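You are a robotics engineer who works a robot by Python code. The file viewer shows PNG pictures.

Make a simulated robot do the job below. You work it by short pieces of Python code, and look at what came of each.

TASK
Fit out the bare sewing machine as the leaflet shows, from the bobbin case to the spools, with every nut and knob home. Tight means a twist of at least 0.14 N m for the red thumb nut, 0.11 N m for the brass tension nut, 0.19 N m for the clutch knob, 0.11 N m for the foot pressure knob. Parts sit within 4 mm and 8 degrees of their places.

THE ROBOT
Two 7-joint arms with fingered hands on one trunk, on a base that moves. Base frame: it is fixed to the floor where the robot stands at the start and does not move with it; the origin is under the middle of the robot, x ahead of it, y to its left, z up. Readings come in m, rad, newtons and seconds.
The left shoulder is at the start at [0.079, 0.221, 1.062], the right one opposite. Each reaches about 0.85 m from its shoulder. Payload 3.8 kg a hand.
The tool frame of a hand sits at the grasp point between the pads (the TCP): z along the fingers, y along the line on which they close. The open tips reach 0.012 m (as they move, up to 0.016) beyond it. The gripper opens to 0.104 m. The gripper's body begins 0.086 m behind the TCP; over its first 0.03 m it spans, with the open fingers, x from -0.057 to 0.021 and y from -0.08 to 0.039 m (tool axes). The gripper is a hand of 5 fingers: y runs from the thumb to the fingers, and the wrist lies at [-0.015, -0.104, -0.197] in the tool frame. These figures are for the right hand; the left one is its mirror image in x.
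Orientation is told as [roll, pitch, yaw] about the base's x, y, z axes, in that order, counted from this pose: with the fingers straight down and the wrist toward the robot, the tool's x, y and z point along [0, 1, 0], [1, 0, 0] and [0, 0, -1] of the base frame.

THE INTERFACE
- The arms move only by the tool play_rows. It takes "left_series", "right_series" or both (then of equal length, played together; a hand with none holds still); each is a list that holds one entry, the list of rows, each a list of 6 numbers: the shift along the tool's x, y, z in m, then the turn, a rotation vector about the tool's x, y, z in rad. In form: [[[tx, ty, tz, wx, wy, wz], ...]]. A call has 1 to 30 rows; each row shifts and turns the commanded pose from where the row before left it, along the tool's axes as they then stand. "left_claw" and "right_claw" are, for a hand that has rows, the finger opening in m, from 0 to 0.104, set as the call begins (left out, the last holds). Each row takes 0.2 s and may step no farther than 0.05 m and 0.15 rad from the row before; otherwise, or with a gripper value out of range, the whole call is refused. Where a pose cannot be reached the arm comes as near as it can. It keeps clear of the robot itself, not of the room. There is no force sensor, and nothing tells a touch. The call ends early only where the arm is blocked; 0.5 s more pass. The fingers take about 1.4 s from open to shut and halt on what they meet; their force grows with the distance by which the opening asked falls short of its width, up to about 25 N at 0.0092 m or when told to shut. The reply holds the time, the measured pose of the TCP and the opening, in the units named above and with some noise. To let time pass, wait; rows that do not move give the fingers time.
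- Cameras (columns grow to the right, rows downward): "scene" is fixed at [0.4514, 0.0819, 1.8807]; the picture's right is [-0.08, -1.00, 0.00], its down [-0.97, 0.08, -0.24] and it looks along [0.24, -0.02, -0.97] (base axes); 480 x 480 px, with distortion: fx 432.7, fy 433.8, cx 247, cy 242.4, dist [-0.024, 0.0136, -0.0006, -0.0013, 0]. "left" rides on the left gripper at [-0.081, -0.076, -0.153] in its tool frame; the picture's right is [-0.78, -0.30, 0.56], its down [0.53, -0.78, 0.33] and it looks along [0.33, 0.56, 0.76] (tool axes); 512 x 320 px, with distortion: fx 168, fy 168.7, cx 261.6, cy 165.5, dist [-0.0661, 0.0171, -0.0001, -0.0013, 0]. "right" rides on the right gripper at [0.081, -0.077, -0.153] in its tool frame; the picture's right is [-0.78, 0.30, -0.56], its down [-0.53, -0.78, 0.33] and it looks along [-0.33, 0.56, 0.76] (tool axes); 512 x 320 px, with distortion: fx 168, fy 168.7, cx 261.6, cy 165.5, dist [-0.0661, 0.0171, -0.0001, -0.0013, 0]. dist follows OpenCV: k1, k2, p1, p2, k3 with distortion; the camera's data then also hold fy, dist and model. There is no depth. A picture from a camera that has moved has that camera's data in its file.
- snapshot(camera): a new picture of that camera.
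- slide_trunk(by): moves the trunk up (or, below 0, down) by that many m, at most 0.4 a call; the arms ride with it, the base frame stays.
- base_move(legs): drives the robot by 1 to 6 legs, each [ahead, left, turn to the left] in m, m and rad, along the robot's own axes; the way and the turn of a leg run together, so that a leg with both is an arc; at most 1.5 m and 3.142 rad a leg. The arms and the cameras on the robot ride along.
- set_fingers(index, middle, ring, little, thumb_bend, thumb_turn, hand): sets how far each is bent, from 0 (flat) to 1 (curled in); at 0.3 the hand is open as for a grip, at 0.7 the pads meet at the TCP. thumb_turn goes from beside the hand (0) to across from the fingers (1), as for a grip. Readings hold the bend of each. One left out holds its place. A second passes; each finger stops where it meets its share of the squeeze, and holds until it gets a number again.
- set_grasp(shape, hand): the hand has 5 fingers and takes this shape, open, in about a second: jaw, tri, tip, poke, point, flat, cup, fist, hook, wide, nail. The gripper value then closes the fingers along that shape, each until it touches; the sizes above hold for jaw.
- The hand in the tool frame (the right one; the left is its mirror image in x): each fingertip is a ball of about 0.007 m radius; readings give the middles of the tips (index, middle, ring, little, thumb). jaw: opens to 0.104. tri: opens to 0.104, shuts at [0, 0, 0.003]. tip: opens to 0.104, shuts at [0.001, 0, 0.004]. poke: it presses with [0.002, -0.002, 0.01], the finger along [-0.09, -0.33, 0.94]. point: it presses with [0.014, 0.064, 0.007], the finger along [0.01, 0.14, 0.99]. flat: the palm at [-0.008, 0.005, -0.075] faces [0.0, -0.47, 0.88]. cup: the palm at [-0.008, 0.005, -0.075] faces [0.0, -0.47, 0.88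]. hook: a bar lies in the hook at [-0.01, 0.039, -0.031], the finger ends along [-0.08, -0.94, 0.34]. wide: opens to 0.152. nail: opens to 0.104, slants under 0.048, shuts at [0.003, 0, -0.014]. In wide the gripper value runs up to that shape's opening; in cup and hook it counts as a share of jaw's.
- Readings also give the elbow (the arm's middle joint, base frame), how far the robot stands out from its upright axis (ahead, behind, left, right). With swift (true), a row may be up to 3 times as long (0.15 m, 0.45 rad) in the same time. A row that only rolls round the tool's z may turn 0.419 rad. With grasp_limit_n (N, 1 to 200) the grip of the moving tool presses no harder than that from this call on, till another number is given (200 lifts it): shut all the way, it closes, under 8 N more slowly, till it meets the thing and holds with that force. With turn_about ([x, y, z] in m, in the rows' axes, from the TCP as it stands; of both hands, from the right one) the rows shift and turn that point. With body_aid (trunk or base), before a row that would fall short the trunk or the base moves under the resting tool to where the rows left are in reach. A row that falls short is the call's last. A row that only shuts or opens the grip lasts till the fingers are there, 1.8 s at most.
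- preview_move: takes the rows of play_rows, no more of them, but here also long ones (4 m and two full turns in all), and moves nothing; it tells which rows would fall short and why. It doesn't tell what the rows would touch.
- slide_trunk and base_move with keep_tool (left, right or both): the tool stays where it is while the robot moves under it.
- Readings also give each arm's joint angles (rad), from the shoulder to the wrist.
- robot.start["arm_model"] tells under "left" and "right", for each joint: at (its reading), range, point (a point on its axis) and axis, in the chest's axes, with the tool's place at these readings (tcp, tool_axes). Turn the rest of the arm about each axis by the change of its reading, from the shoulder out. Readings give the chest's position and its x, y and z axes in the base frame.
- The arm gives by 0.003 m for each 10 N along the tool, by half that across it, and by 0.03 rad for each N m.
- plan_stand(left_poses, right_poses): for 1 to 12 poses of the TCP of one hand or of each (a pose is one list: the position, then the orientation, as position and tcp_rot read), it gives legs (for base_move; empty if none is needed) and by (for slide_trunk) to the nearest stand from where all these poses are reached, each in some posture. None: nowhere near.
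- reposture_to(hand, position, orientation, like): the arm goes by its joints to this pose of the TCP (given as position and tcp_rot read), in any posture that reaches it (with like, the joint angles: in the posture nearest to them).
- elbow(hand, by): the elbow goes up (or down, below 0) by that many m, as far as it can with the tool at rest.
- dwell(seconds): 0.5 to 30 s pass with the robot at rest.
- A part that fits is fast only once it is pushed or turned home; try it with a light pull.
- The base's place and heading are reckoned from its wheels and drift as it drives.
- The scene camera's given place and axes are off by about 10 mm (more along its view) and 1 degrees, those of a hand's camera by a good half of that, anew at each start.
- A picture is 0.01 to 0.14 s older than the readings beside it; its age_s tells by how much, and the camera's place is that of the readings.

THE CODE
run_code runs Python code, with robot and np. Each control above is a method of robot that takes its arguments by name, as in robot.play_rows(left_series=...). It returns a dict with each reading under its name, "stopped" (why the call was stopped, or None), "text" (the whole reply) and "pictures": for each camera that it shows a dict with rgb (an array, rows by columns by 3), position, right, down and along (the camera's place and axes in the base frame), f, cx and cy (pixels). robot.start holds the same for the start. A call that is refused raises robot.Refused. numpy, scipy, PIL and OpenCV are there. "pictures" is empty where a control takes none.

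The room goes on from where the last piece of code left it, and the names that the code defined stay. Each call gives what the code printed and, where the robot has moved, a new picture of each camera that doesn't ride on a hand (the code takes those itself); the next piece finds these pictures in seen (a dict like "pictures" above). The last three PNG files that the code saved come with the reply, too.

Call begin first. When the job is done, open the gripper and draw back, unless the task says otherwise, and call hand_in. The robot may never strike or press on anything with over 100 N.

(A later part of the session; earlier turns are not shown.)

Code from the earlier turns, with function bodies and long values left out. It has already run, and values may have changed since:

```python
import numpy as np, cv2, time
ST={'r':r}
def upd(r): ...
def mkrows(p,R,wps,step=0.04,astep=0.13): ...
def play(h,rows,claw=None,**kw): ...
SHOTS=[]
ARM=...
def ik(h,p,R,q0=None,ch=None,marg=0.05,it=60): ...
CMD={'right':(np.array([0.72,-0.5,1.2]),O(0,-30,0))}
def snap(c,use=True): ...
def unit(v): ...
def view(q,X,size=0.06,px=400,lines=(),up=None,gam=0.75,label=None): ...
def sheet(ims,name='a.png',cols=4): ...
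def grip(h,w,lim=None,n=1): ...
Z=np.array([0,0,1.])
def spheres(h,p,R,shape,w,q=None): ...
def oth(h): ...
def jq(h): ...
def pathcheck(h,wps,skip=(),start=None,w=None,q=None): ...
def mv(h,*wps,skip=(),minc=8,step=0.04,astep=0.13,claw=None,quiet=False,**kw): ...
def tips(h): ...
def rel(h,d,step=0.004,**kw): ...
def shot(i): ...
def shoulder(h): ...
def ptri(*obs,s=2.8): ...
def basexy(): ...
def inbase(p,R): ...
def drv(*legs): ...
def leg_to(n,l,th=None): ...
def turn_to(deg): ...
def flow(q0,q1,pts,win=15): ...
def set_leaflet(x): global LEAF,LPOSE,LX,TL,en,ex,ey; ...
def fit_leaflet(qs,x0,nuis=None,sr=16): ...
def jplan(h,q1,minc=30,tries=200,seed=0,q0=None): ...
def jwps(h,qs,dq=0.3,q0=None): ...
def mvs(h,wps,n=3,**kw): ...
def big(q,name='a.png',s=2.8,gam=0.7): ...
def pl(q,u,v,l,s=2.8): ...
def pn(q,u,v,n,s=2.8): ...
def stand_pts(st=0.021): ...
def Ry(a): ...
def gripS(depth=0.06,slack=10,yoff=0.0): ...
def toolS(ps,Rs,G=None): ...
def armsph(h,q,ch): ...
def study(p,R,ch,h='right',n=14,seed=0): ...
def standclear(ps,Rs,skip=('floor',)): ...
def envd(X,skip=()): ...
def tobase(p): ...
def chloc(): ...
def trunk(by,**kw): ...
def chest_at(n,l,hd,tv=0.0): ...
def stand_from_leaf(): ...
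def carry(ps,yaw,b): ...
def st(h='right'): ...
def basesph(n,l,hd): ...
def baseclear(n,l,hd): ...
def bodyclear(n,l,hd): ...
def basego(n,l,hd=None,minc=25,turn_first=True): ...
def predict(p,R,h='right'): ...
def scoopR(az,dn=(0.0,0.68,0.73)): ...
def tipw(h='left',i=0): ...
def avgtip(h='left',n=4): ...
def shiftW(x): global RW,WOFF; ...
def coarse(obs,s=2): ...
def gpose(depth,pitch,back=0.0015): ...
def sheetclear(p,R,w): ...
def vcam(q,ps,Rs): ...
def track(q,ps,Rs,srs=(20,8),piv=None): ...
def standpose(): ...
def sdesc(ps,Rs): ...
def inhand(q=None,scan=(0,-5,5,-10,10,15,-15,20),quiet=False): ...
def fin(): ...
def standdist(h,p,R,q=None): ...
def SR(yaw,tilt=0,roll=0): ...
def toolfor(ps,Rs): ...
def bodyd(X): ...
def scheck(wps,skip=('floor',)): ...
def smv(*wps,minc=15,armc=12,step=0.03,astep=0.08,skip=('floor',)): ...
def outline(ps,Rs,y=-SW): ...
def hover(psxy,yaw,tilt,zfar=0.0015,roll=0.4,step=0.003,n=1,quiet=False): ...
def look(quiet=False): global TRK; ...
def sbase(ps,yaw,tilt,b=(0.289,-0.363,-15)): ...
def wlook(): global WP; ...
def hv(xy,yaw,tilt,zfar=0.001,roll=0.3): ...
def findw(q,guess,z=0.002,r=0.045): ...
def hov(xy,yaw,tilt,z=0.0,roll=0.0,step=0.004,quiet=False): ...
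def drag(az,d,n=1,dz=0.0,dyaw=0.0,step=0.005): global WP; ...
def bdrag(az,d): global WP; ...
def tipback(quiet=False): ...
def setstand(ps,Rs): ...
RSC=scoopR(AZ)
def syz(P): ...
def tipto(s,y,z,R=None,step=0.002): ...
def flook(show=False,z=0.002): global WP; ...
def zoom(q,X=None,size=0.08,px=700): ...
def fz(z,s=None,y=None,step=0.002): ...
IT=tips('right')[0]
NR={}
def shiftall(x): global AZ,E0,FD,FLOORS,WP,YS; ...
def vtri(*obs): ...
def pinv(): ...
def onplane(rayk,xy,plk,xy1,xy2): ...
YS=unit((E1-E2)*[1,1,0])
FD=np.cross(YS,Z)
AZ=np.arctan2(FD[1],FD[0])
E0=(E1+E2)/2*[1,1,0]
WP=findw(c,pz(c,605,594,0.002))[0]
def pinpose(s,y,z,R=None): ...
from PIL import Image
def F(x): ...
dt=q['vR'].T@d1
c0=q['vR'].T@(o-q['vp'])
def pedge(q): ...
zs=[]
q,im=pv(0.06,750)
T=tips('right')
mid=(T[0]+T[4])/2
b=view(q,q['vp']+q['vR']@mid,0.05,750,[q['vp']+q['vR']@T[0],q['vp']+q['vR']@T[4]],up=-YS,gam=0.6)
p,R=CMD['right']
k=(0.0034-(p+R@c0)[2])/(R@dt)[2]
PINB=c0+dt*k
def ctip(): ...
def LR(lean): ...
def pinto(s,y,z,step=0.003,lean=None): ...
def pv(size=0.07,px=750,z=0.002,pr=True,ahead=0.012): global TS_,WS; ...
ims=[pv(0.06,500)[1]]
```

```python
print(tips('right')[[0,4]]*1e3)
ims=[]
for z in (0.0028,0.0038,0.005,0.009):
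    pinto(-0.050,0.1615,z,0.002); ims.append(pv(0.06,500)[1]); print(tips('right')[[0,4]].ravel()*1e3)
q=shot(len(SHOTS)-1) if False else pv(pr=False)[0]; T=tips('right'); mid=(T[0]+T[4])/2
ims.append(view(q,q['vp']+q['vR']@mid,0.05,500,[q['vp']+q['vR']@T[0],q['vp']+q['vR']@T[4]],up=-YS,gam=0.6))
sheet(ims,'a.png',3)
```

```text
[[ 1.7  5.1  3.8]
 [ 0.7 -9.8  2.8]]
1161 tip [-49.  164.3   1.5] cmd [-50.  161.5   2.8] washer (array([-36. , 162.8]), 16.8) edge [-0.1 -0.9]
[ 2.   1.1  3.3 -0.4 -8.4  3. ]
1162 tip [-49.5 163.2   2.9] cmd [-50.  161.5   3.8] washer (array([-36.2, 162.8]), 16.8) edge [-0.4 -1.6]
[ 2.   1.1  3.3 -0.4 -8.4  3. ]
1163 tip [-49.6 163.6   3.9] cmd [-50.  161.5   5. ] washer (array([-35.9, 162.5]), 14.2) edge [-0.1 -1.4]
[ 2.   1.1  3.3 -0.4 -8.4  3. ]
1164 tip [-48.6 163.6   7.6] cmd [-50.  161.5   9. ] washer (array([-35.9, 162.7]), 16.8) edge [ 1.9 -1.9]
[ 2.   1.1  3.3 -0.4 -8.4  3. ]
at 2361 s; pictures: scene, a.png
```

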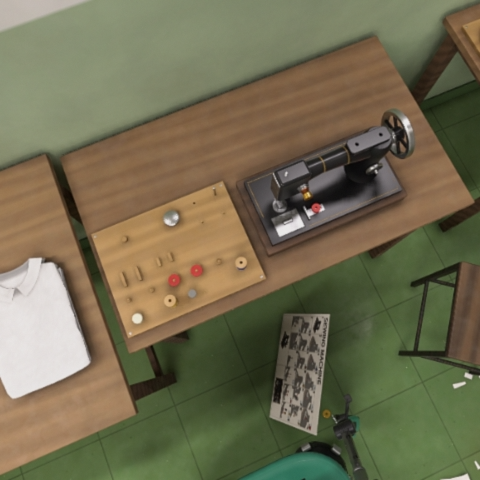

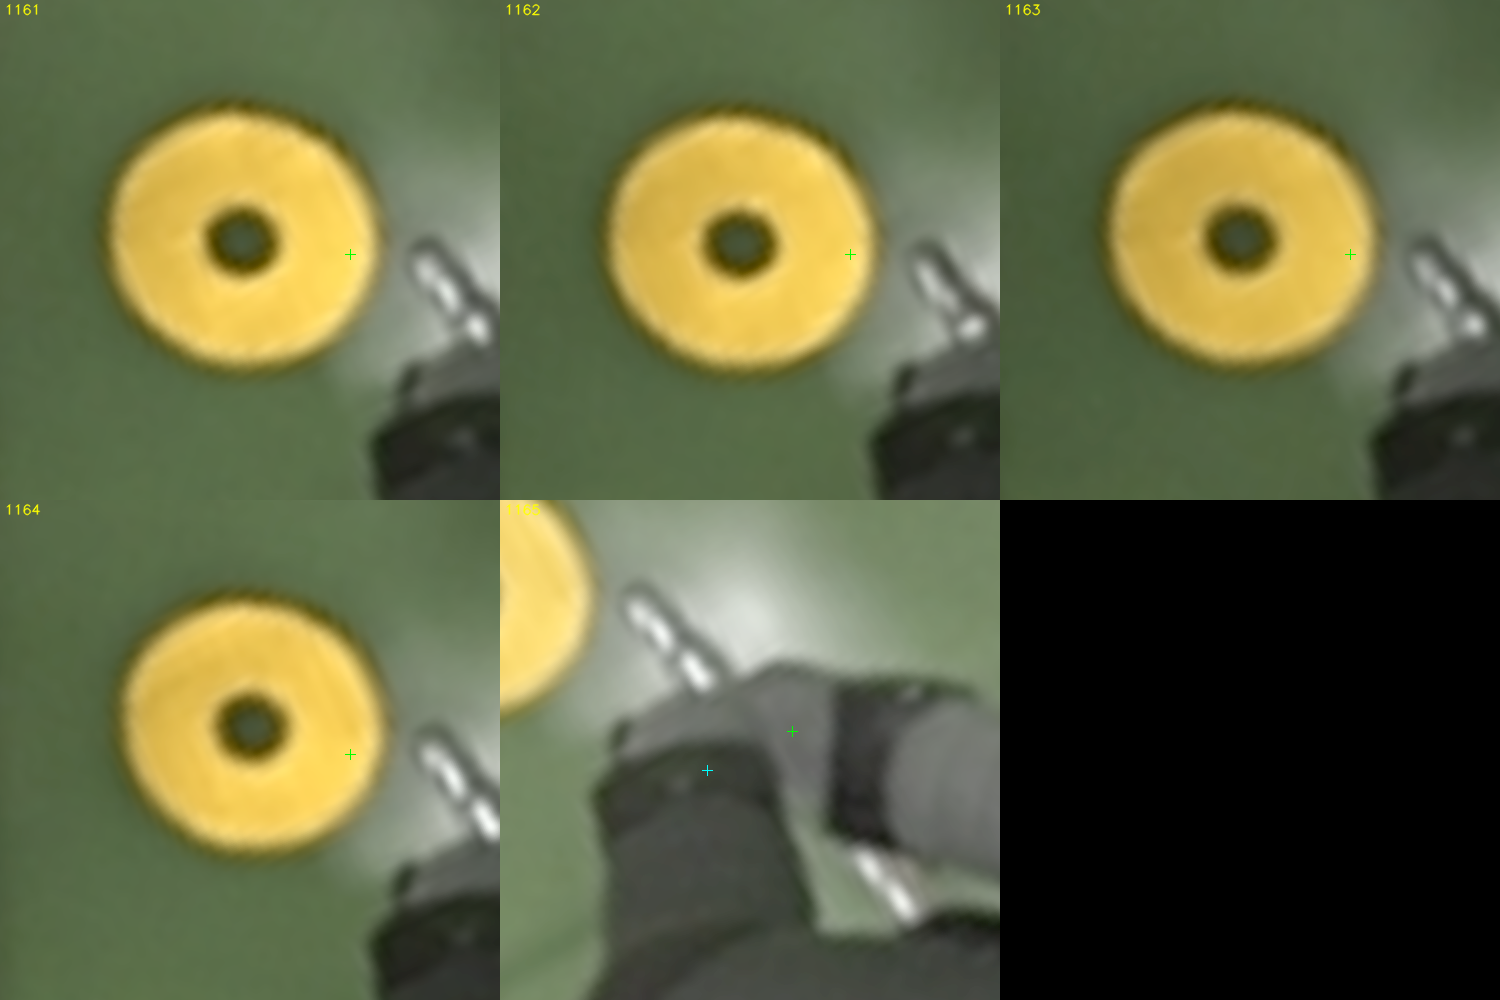

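```python
rel('right',Z*0.03-FD*0.03+YS*0.02,step=0.01)
q=snap('right',False); big(q,'b.png')
Image.fromarray(view(q,E0+FD*-0.06+YS*0.17,0.16,900,up=-YS,gam=0.8)).save('a.png')
```

```text
at 2364 s; pictures: scene, b.png, a.png
```

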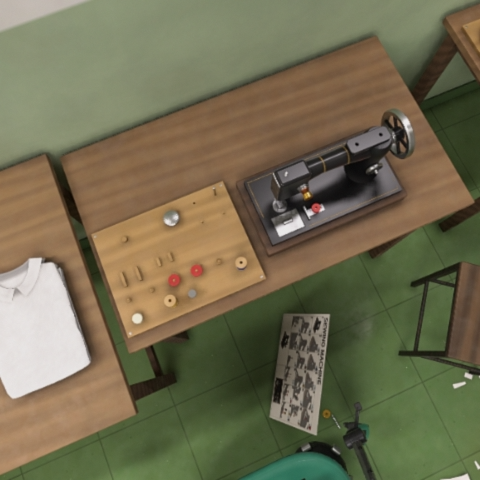

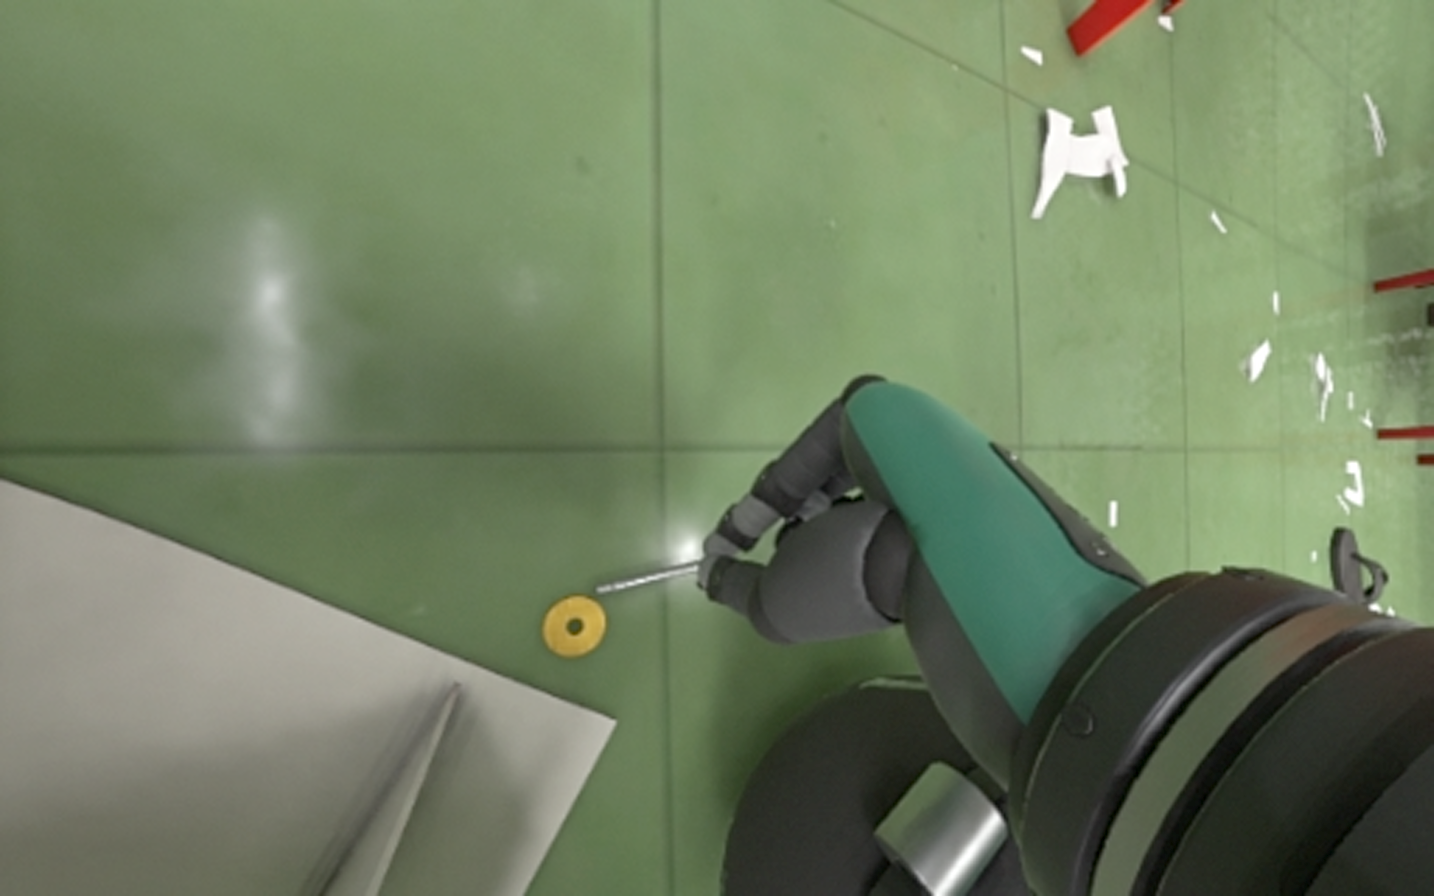

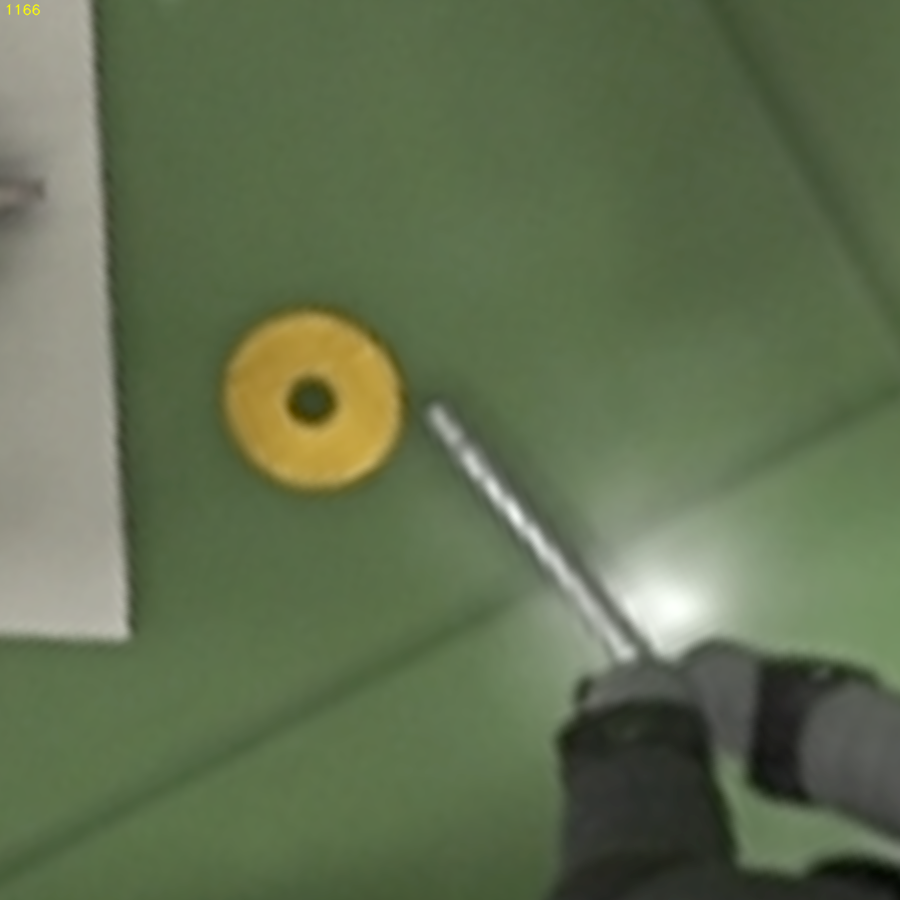

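```python
import types
names=[k for k,v in globals().items()]
i0=names.index('wash1')
print([k+('()' if isinstance(globals()[k],types.FunctionType) else '') for k in names[i0:]])
```

```text
['wash1()', 'lookpose()', 'FW', 'basepose()', 'nod', 'am', 'topdown()', 'shoulder()', 'by', 'name', 'dy', 'CH_LOW', 'BASE_LOW', 'SURV', 'survey()', 'nm_', 'look()', 'cam', 'pray()', 'ptri()', 'q4', 'basexy()', 'inbase()', 'drv()', 'leg_to()', 'turn_to()', 'A', 'B', 'Xp', 'qa2', 'Rp', 'qb1', 'qb2', 'PT', 'z0', 'Pp', 'it', 'LO', 'Xt', 'zt', 'm0', 'gap', 'ks', 'dv', 'flow()', 'P3', 'LEAF0', 'LC', 'set_leaflet()', 'fit_leaflet()', 'LPOSE', 'k1', 'k2', 'k3', 'k4', 'STF', 'WF', 'g', 'jplan()', 'jwps()', 'sk', 'qm', 'g2', 'e', 'mvs()', 'big()', 'SW', 'stand_pts()', 'SPTS', 'Ry()', 'gripS()', 'toolS()', 'chest_at()', 'armsph()', 'study()', 'standclear()', 'b0', 'bx', 'u', 'RBOX', 'LEAF_ON', 'Rb', 'lo', 'hi', 'tobase()', 'QPARK', 'chloc()', 'trunk()', 'CHT', 'TLV', 'CHA', 'stand_from_leaf()', 'PS0', 'RS0', 'slack', 'depth', 'B1', 'seq', 'QS', 'tv', 'carry()', 'Rc', 'basesph()', 'baseclear()', 'basego()', 'HELD', 'bodyclear()', 'predict()', 'pr', 'NT', 'sl', 'IT', 'scoopR()', 'az', 'P0', 'tipw()', 'avgtip()', 'b_', 'ql', 'shiftW()', 'coarse()', 'TR_', 'BL_', 'REFP', 'sheetclear()', 'TE', 'NOM', 'vcam()', 'track()', 'standpose()', 'sdesc()', 'fin()', 'R0_', 'ax', 'dg', 'p1', 'standdist()', 'SR()', 'toolfor()', 'bodyd()', 'scheck()', 'smv()', 'outline()', 'hover()', 'TRK', 'sbase()', 'findw()', 'WP', 'wlook()', 'hv()', 'nrm', 'hov()', 'drag()', 'bdrag()', 'FD', 'YS', 'PSF', 'tipback()', 'FLOORS', 'GRIPF', 'HELD0', 'setstand()', 'AZ', 'RSC', 'W0', 'E1', 'E2', 'Rr', 'zs', 'E0', 'syz()', 'tipto()', 'flook()', 's0', 'y0', 'zoom()', 'fz()', 'Rq', 'pq', 'Y', 'M', 'NR', 'shiftall()', 'RPIN', 'P1', 'e1',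 'PB', 'pinv()', 'onplane()', 'PINOUT', 'yw', 'HOLE_B', 'PINB', 'BPIN', 'RFL', 'pinpose()', 'pv()', 'tip', 'mid', 'd1', 'd2', 'dt', 'pinto()', 'POFF', 'WS', 'pedge()', 'PO', 'TS_', 'lean', 'ctip()', 'LR()']
at 2364 s; pictures: none, as the robot has not moved
```

```python
print(IT,RSC,NR if np.size(NR)<20 else None)
print(ARM['right'] if isinstance(ARM,dict) else ARM)
print(robot.start['arm_model']['right'])
```

```text
[0.0001 0.058  0.0018] [[ 0.84   -0.3971  0.3699]
 [-0.5427 -0.6146  0.5725]
 [ 0.     -0.6816 -0.7317]] {0.104: array([0.0001, 0.058 , 0.0018]), 0.085: array([0.    , 0.04  , 0.0051]), 0.075: array([-0.0001,  0.0367,  0.0052]), 0.068: array([0.0014, 0.028 , 0.0021]), 0.06: array([ 0.0008,  0.0373, -0.0048]), 0.045: array([ 0.0008,  0.0299, -0.0136])}
{'at': array([ 2.274 ,  0.4276, -1.0448,  1.4362, -1.8193,  1.982 , -2.2307]), 'rng': array([[-1.1519,  2.9671],
       [-0.4014,  2.5656],
       [-2.5656,  2.5656],
       [ 0.0349,  2.5133],
       [-2.8623,  2.8623],
       [-2.0071,  2.0071],
       [-3.002 ,  3.002 ]]), 'pt': array([[ 0.0396, -0.1522,  0.0002],
       [ 0.0396, -0.2212,  0.0002],
       [ 0.1004, -0.2575,  0.0517],
       [ 0.2407, -0.319 ,  0.1903],
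       [ 0.2657, -0.2583,  0.2773],
       [ 0.2751, -0.0968,  0.4309],
       [ 0.3179, -0.0968,  0.3963]]), 'ax': array([[ 0.    , -1.    , -0.0001],
       [ 0.6469,  0.0001, -0.7625],
       [ 0.6939, -0.4147,  0.5887],
       [-0.7182, -0.457 ,  0.5247],
       [ 0.0422,  0.7241,  0.6884],
       [-0.4965,  0.6131, -0.6145],
       [ 0.7779,  0.0001, -0.6284]]), 'tcp': array([ 0.4244, -0.0818,  0.2649]), 'R': array([[-0.    ,  0.97  ,  0.2431],
       [ 1.    , -0.    ,  0.0001],
       [ 0.0001,  0.2431, -0.97  ]])}
{'at': [2.27399, 0.42761, -1.04475, 1.43623, -1.81933, 1.982, -2.23071], 'range': [[-1.15192, 2.96706], [-0.40143, 2.56563], [-2.56563, 2.56563], [0.03491, 2.51327], [-2.86234, 2.86234], [-2.00713, 2.00713], [-3.00197, 3.00197]], 'point': [[0.0396, -0.1522, 0.0002], [0.0396, -0.2212, 0.0002], [0.1004, -0.2575, 0.0517], [0.2407, -0.319, 0.1903], [0.2657, -0.2583, 0.2773], [0.2751, -0.0968, 0.4309], [0.3179, -0.0968, 0.3963]], 'axis': [[0.0, -1.0, -0.0001], [0.6469, 0.0001, -0.7625], [0.6939, -0.4147, 0.5887], [-0.7182, -0.457, 0.5247], [0.0422, 0.7241, 0.6884], [-0.4965, 0.6131, -0.6145], [0.7779, 0.0001, -0.6284]], 'slides': [False, False, False, False, False, False, False], 'tcp': [0.4244, -0.0818, 0.2649], 'tool_axes': [[0.0, 1.0, 0.0001], [0.97, 0.0, 0.2431], [0.2431, 0.0001, -0.97]]}
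at 2364 s; pictures: none, as the robot has not moved
```

```python
L=[]
for i in range(980,1131):
    try: q=shot(i)
    except Exception as e: continue
    if q['cam']=='right' and q['vp'][2]<0.08: L.append(i)
print(L)
ims=[]
for i in L[:48]:
    q=shot(i); X=q['vp']+q['vR']@np.array([0,0.035,0.008]); ims.append(view(q,X,0.13,250,gam=0.8,up=-YS,label='%.1f'%(1e3*(q['vp']+q['vR']@IT)[2])))
sheet(ims,'a.png',6)
print([k for k in shot(L[0]).keys()])
```

```text
[1033, 1034, 1035, 1036, 1037, 1038, 1039, 1040, 1041, 1042, 1043, 1044, 1045, 1046, 1047, 1048, 1049, 1130]
['position', 'right', 'down', 'along', 'f', 'cx', 'cy', 'fy', 'dist', 'model', 'age_s', 'rgb', 'cam', 'tp', 'tR', 'tips', 'q', 'ch', 'cmd', 'Rn', 'pn', 'rd', 'id', 'vp', 'vR', 'nm']
at 2364 s; pictures: a.png
```

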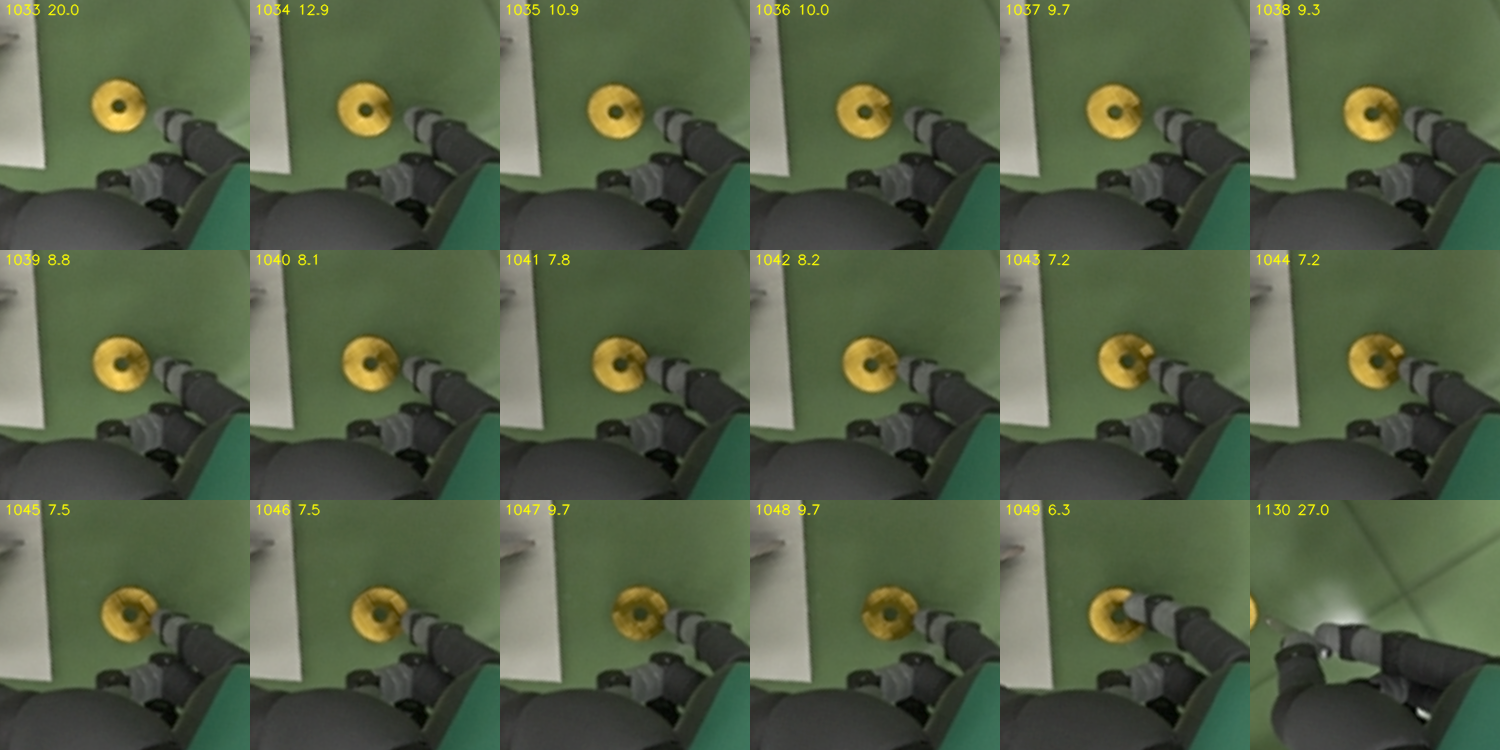

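```python
D=[]
for i in range(0,1167):
    try: q=shot(i)
    except Exception as e: continue
    if q['cam']=='scene' or 'cmd' not in q: continue
    o=oth(q['cam'])
    if o in q['cmd']:
        try:
            d=q['cmd'][o][0]-q['position']; 
            if unit(d)@q['along']>0.6: D.append((round(float(np.linalg.norm(d)),3),i,q['cam']))
        except Exception as e: pass
D.sort(); print(D[:20])
print(CMD['left'],basexy(),shoulder('left'),shoulder('right'))
```

```text
[(0.065, 1058, 'left'), (0.065, 1059, 'left'), (0.068, 1062, 'left'), (0.071, 1056, 'left'), (0.071, 1057, 'left'), (0.072, 1054, 'left'), (0.072, 1055, 'left'), (0.073, 1060, 'left'), (0.073, 1061, 'left'), (0.083, 1052, 'left'), (0.084, 1053, 'left'), (0.113, 102, 'right'), (0.114, 104, 'right'), (0.123, 139, 'right'), (0.124, 107, 'right'), (0.124, 124, 'right'), (0.126, 137, 'right'), (0.128, 131, 'right'), (0.129, 384, 'right'), (0.13, 110, 'right')]
(array([0.1409, 0.4744, 0.2262]), array([[-0.5362,  0.8438, -0.0241],
       [ 0.815 ,  0.51  , -0.2753],
       [-0.22  , -0.1672, -0.9611]])) (np.float64(-0.15994603500472648), np.float64(0.05452136118975975), np.float64(-0.003342732673940874)) [-0.006   0.2746  0.8698] [-0.0074 -0.1676  0.8698]
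at 2364 s; pictures: none, as the robot has not moved
```

```python
ims=[]
for i in (1052,1054,1056,1057,1058,1059,1060,1061,1062):
    q=shot(i); p,R=q['cmd']['right']; 
    ims.append(view(q,p+R@np.array([0,0.025,-0.005]),0.09,500,[np.array([p+R@[0,0,0],p+R@[0,0.02,0]]),np.array([p+R@[0,0,0],p+R@[0,0,0.02]])],gam=0.6,up=-R[:,2]))
    print(i,(R.T@(q['position']-p)).round(3),q['tips'].keys() if isinstance(q['tips'],dict) else np.array(q['tips'])[0])
sheet(ims,'a.png',3)
```

```text
1052 [0.06  0.058 0.002] [-0.0012  0.0092  0.004 ]
1054 [0.06  0.04  0.005] [-0.0012  0.0092  0.004 ]
1056 [0.06  0.037 0.005] [-0.0012  0.0092  0.004 ]
1057 [0.06  0.037 0.005] [-0.0012  0.0092  0.004 ]
1058 [0.059 0.026 0.002] [-0.0012  0.0092  0.004 ]
1059 [0.06  0.026 0.002] [-0.0012  0.0092  0.004 ]
1060 [ 0.062  0.039 -0.004] [-0.0012  0.0092  0.004 ]
1061 [ 0.062  0.038 -0.004] [-0.0012  0.0092  0.004 ]
1062 [ 0.06   0.031 -0.012] [-0.0012  0.0092  0.004 ]
at 2364 s; pictures: a.png
```

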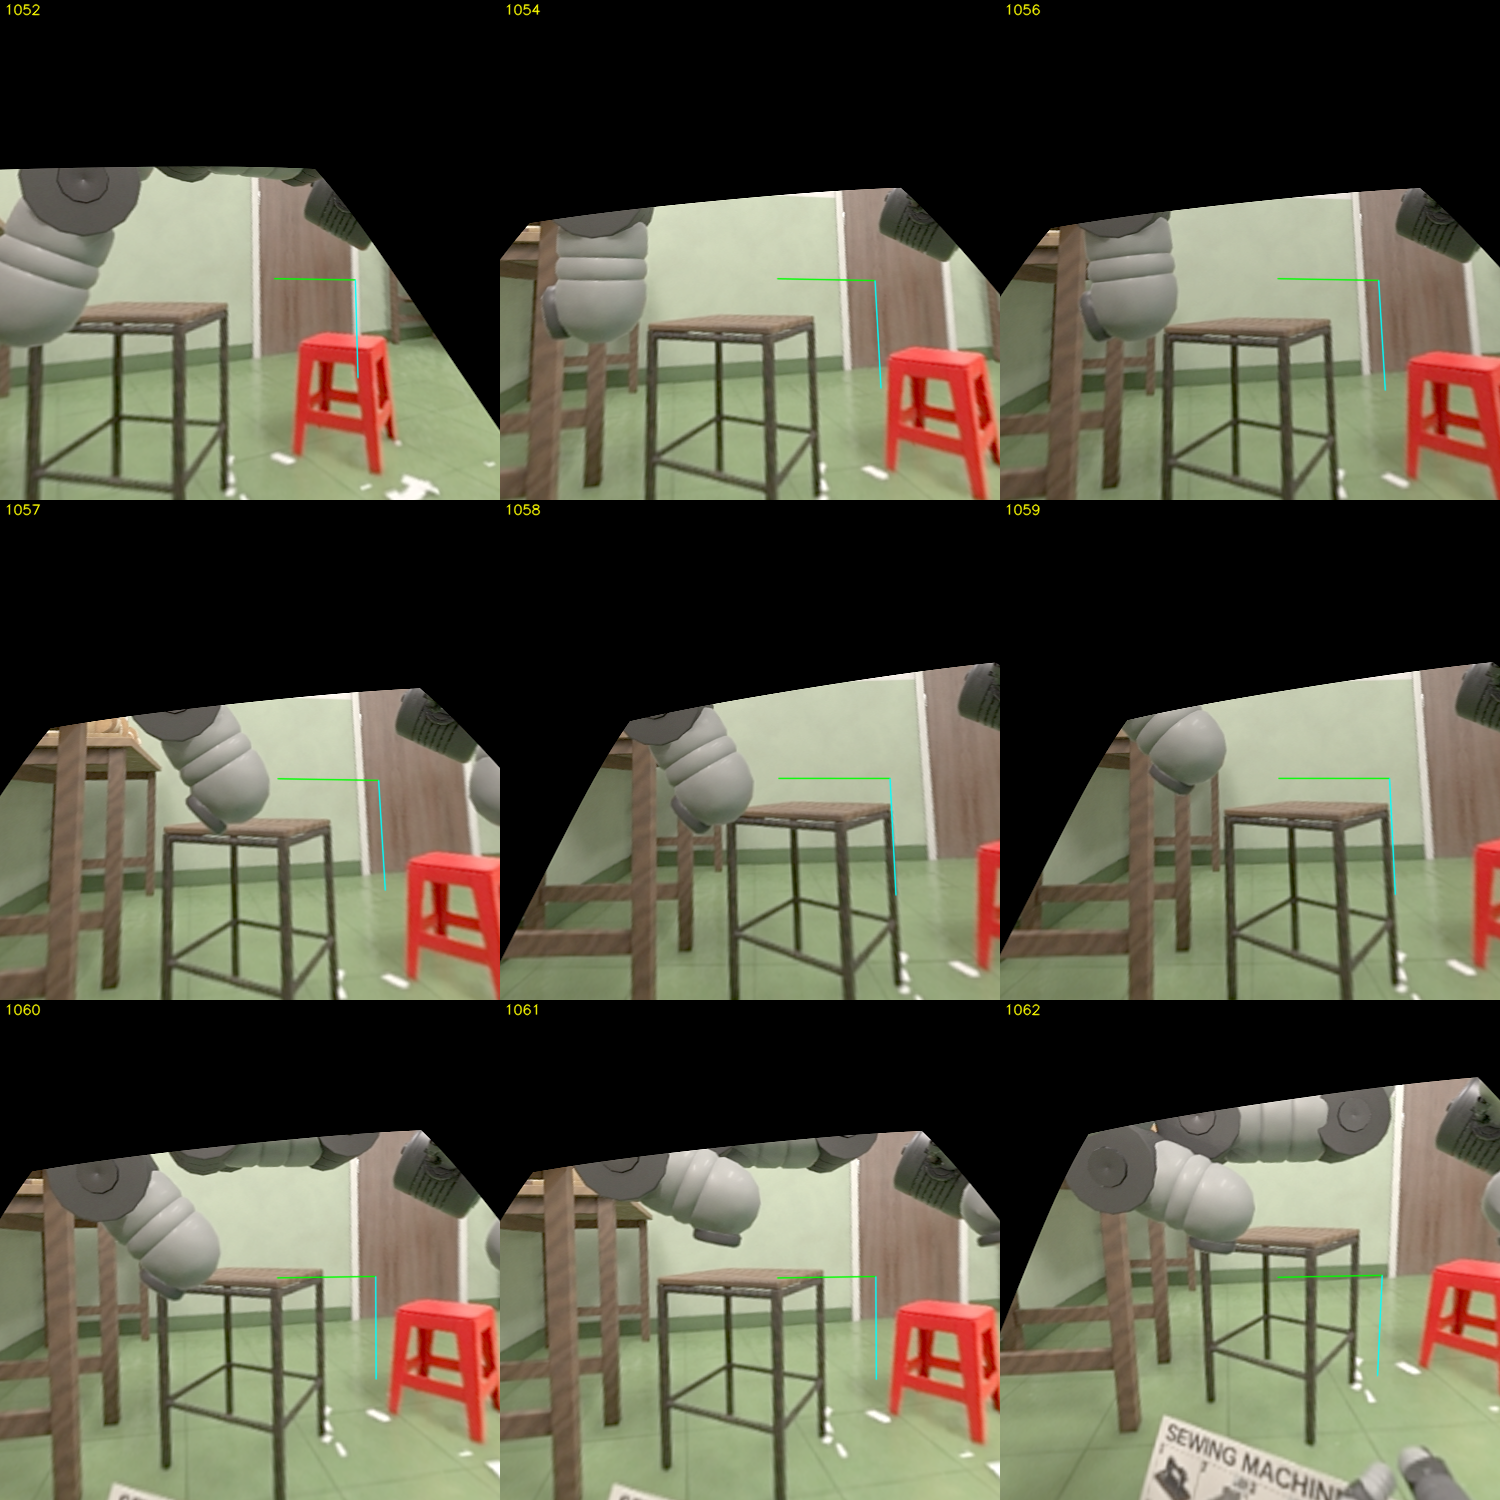

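```python
rel('right',Z*0.06-FD*0.04,step=0.02)
FT={}
def avgt(n=4,h='right'):
    T=[]
    for k in range(n): upd(robot.dwell(seconds=0.5)); T.append(tips(h).copy())
    return np.mean(T,0)
for b in (0.3,0.2,0.1,0.0):
    upd(robot.set_fingers(index=b,middle=b,ring=b,little=0.9,thumb_bend=0.6,thumb_turn=1.0,hand='right')); FT[b]=tips('right').copy()
    print(b,(FT[b]*1e3).round(1).tolist(),ST['r']['right_bend'],np.linalg.norm(FT[b]-[-0.015,-0.104,-0.197],axis=1).round(4))
q=snap('right',False); big(q,'b.png')
```

```text
0.3 [[3.1, 3.5, 4.1], [-10.3, -2.3, -45.9], [-26.6, -5.6, -54.7], [-35.9, -7.5, -63.3], [-0.4, -20.7, 3.3]] [0.68, 0.92, 0.95, 0.97, 0.62, 1.0] [0.2287 0.1822 0.1734 0.1662 0.2174]
0.2 [[2.2, 7.9, 4.7], [-9.9, 0.1, -38.3], [-26.8, -5.8, -47.0], [-35.7, -9.7, -59.4], [-0.4, -20.7, 3.3]] [0.65, 0.87, 0.9, 0.95, 0.62, 1.0] [0.2313 0.1899 0.1797 0.1681 0.2174]
0.1 [[4.3, 9.3, 5.9], [-10.2, 1.7, -30.1], [-26.0, -3.4, -40.1], [-33.5, -10.7, -57.1], [-0.4, -20.7, 3.3]] [0.63, 0.83, 0.86, 0.94, 0.62, 1.0] [0.2332 0.1976 0.1867 0.1692 0.2174]
0.0 [[5.4, 20.8, 8.1], [-11.4, 9.4, -22.2], [-25.4, -0.1, -32.2], [-30.9, -11.8, -53.7], [-0.4, -20.7, 3.3]] [0.55, 0.77, 0.81, 0.92, 0.61, 1.0] [0.241  0.2084 0.1951 0.1711 0.2174]
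at 2373 s; pictures: scene, b.png
```

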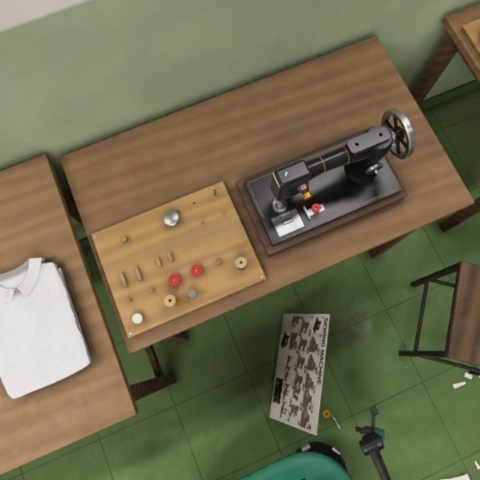

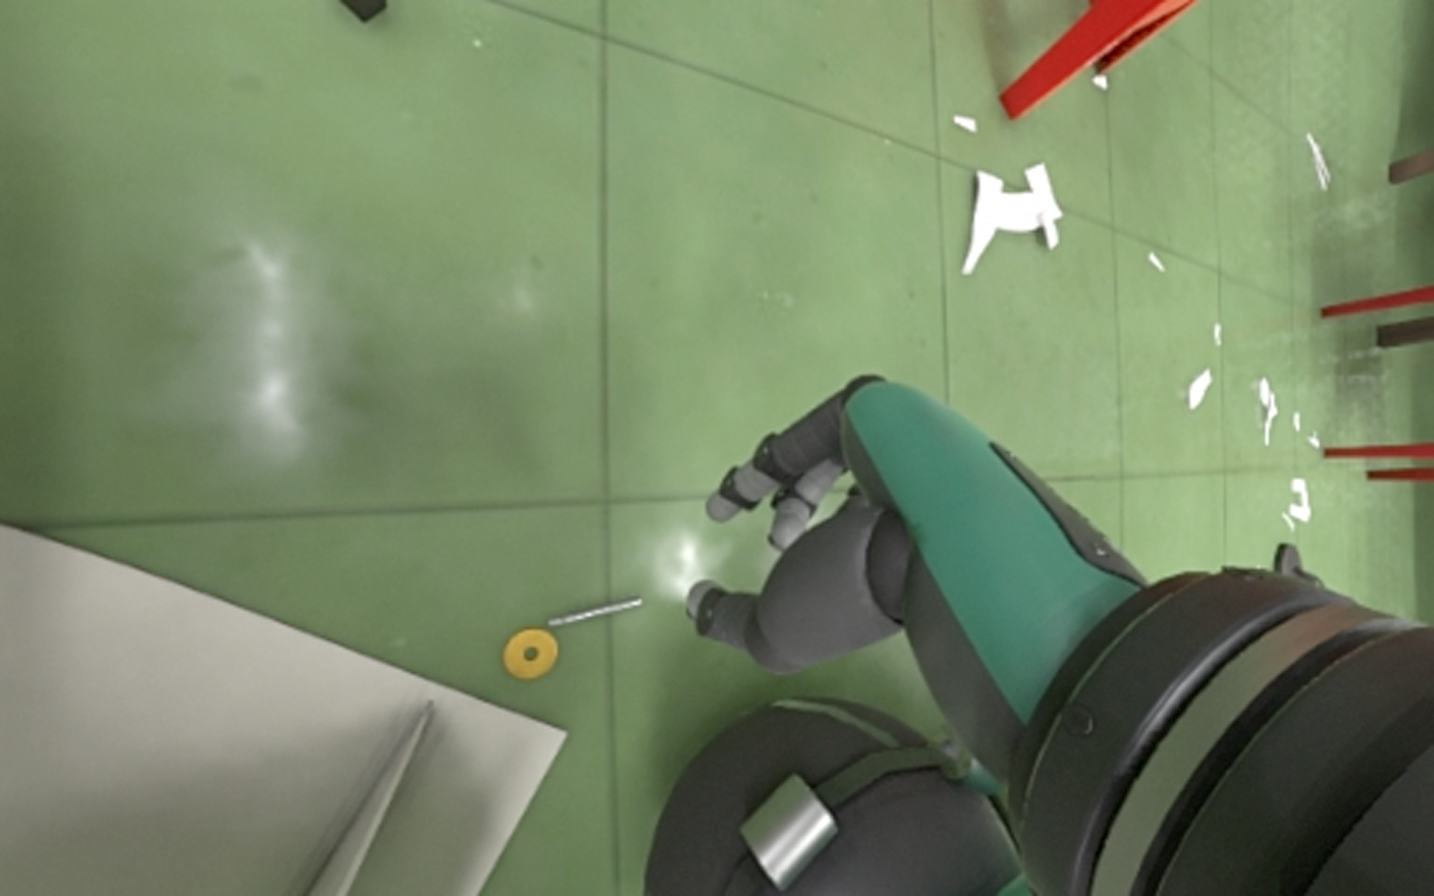

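```python
grip('right',0.06,200); upd(robot.set_grasp(shape='jaw',hand='right'))
for b in (0.3,0.2,0.1,0.0):
    upd(robot.set_fingers(index=b,middle=b,ring=b,little=0.9,thumb_bend=0.6,thumb_turn=1.0,hand='right')); FT[b]=avgt(2)
    print(b,(FT[b]*1e3).round(1).tolist(),ST['r']['right_bend'],np.linalg.norm(FT[b]-[-0.015,-0.104,-0.197],axis=1).round(4))
q=snap('right',False); big(q,'b.png')
```

```text
0.3 [[6.2, 54.0, 3.7], [-10.9, 58.9, 3.5], [-26.5, 59.1, 0.8], [-33.2, -10.8, -23.1], [0.1, -20.4, 2.4]] [0.33, 0.3, 0.3, 0.8, 0.51, 1.0] [0.2563 0.2584 0.2566 0.1981 0.2167]
0.2 [[8.4, 69.0, -2.2], [-10.1, 76.0, 1.2], [-28.7, 74.2, -4.9], [-31.8, -15.0, -48.7], [0.1, -20.4, 2.4]] [0.22, 0.2, 0.2, 0.9, 0.61, 1.0] [0.2616 0.2678 0.2624 0.1738 0.2167]
0.1 [[10.5, 85.4, -12.9], [-11.1, 91.8, -6.6], [-30.4, 87.2, -13.1], [-31.8, -15.0, -48.7], [0.1, -20.4, 2.4]] [0.1, 0.1, 0.1, 0.9, 0.47, 1.0] [0.2654 0.2731 0.2657 0.1738 0.2167]
0.0 [[11.7, 96.2, -24.2], [-11.7, 105.6, -19.3], [-34.0, 96.4, -24.8], [-31.8, -15.0, -48.7], [4.9, -22.4, 2.9]] [0.0, 0.0, 0.0, 0.9, 0.39, 1.0] [0.2658 0.2748 0.2649 0.1738 0.2168]
at 2384 s; pictures: scene, b.png
```

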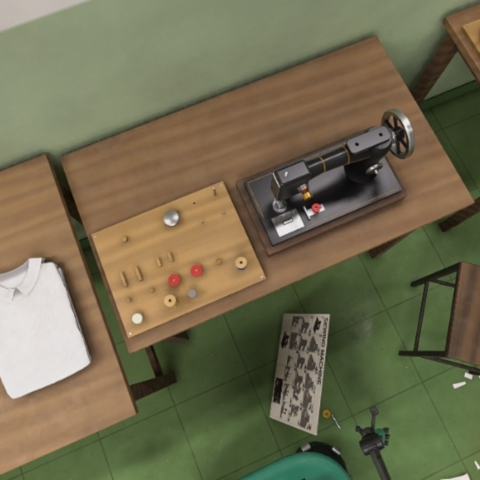

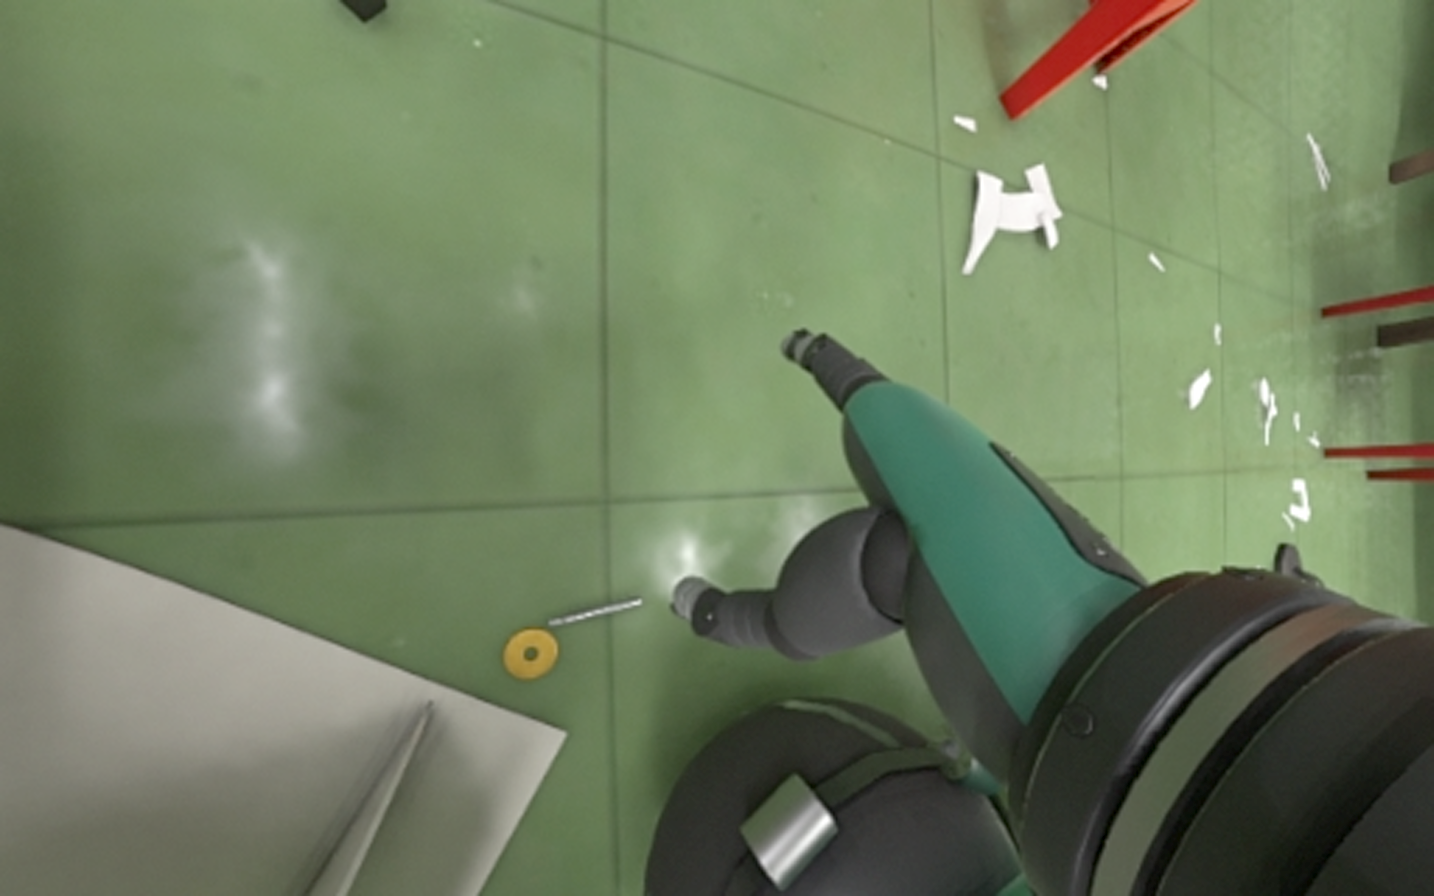

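```python
upd(robot.set_fingers(index=0.0,middle=0.85,ring=0.85,little=0.9,thumb_bend=0.62,thumb_turn=1.0,hand='right')); upd(robot.dwell(seconds=2.0))
T=[]
for k in range(6): upd(robot.dwell(seconds=1.5)); T.append(tips('right').copy())
T=np.array(T); print((T[:,0]*1e3).round(1)); IT=T[:,0].mean(0); print(IT*1e3,ST['r']['right_bend'],T.mean(0)*1e3)
PINB_OLD=PINB.copy(); PINB=IT.copy()
for lean in (45,49,53,57):
    for s,z in ((-0.039,0.0073),(-0.029,0.03),(-0.005,0.03),(0.02,0.012)):
        p,R=pinpose(s,0.162,z,LR(lean)); q_,e=ik('right',p,R,jq('right'),marg=0.0); X,a,N=spheres('right',p,R,'tip',0.02,q_); D=envd(X,('floor',))
        print(lean,s,z,round(e,4),q_.round(2),sorted((round(float((d-a).min())*1e3),k_,N[(d-a).argmin()]) for k_,d in D.items())[:2])
```

```text
[[ 11.7  96.2 -24.2]
 [ 11.7  96.2 -24.2]
 [ 11.7  96.2 -24.2]
 [ 11.7  96.2 -24.2]
 [ 11.7  96.2 -24.2]
 [ 11.7  96.2 -24.2]]
[ 11.7  96.2 -24.2] [0.0, 0.85, 0.85, 0.9, 0.63, 1.0] [[ 11.7  96.2 -24.2]
 [ -9.6 -12.7 -27.5]
 [-24.3 -15.7 -32.4]
 [-31.8 -15.  -48.7]
 [ -0.1 -18.    3.1]]
45 -0.039 0.0073 0.0001 [ 0.35  0.17 -0.16  0.64  0.64 -0.4   1.75] [(5, 'sheet', 'wrist'), (31, 'plate', 'index')]
45 -0.029 0.03 0.0 [ 0.23  0.16 -0.11  0.9   0.47 -0.52  1.9 ] [(-5, 'sheet', 'wrist'), (37, 'gus1', 'thumb')]
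45 -0.005 0.03 0.0 [ 0.25  0.13 -0.11  0.89  0.39 -0.53  1.96] [(-29, 'sheet', 'wrist'), (33, 'gus1', 'thumb')]
45 0.02 0.012 0.0001 [ 0.38  0.08 -0.14  0.68  0.38 -0.45  1.96] [(-44, 'sheet', 'wrist'), (13, 'gus1', 'cam')]
49 -0.039 0.0073 0.0002 [ 0.33  0.22 -0.22  0.65  0.93 -0.38  1.55] [(22, 'sheet', 'wrist'), (35, 'plate', 'index')]
49 -0.029 0.03 0.0 [ 0.21  0.21 -0.14  0.9   0.69 -0.48  1.75] [(11, 'sheet', 'wrist'), (39, 'gus1', 'thumb')]
49 -0.005 0.03 0.0 [ 0.23  0.17 -0.14  0.9   0.59 -0.5   1.82] [(-13, 'sheet', 'wrist'), (34, 'gus1', 'thumb')]
49 0.02 0.012 0.0001 [ 0.36  0.12 -0.18  0.7   0.61 -0.42  1.79] [(-37, 'sheet', 'wrist'), (24, 'gus1', 'cam')]
53 -0.039 0.0073 0.0 [ 0.33  0.25 -0.25  0.62  1.25 -0.38  1.28] [(39, 'plate', 'index'), (40, 'sheet', 'wrist')]
53 -0.029 0.03 0.0 [ 0.2   0.26 -0.18  0.89  0.94 -0.45  1.58] [(27, 'sheet', 'wrist'), (41, 'gus1', 'thumb')]
53 -0.005 0.03 0.0 [ 0.22  0.22 -0.18  0.9   0.83 -0.46  1.66] [(3, 'sheet', 'wrist'), (35, 'gus1', 'thumb')]
53 0.02 0.012 0.0002 [ 0.34  0.17 -0.22  0.71  0.88 -0.4   1.6 ] [(-20, 'sheet', 'wrist'), (30, 'gus1', 'palm')]
57 -0.039 0.0073 0.0 [ 0.34  0.25 -0.2   0.57  1.5  -0.43  0.99] [(42, 'gus1', 'thumb'), (43, 'plate', 'index')]
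57 -0.029 0.03 0.0 [ 0.2   0.3  -0.22  0.86  1.22 -0.44  1.35] [(41, 'sheet', 'wrist'), (42, 'gus1', 'thumb')]
57 -0.005 0.03 0.0001 [ 0.21  0.27 -0.22  0.87  1.11 -0.44  1.45] [(18, 'sheet', 'wrist'), (37, 'gus1', 'index')]
57 0.02 0.012 0.0 [ 0.34  0.21 -0.26  0.68  1.19 -0.39  1.35] [(-2, 'sheet', 'wrist'), (33, 'gus1', 'thumb')]
at 2396 s; pictures: scene
```

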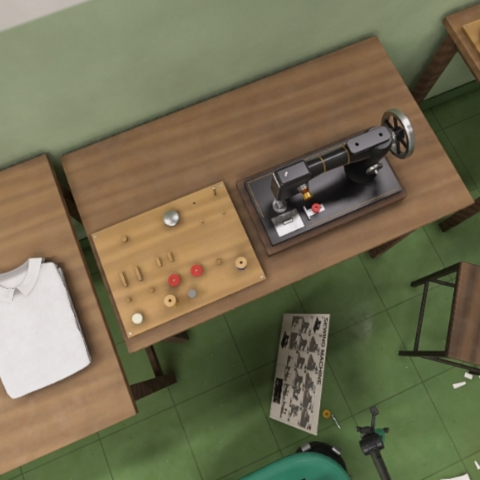

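```python
p,R=pinpose(-0.07,0.162,0.06,LR(51)); print(ctip()); mv('right',(p,R),skip=('floor',),step=0.02,astep=0.08)
pinto(-0.045,0.1615,0.02,0.008)
q,im=pv(0.1,750); big(q,'b.png'); Image.fromarray(im).save('a.png'); print(jq('right'))
```

```text
[-0.2443  0.1667  0.1349]
mv right (26.3, 'sheet', 'thumb') (575.6, 'arm', 'arm')
1169 tip [-44.8 162.4  19.6] cmd [-45.  161.5  20. ] washer (array([-36. , 161.7]), 15.8) edge [ 0.4 -0.6]
[ 0.251  0.22  -0.124  0.766  0.922 -0.436  1.496]
at 2400 s; pictures: scene, b.png, a.png
```

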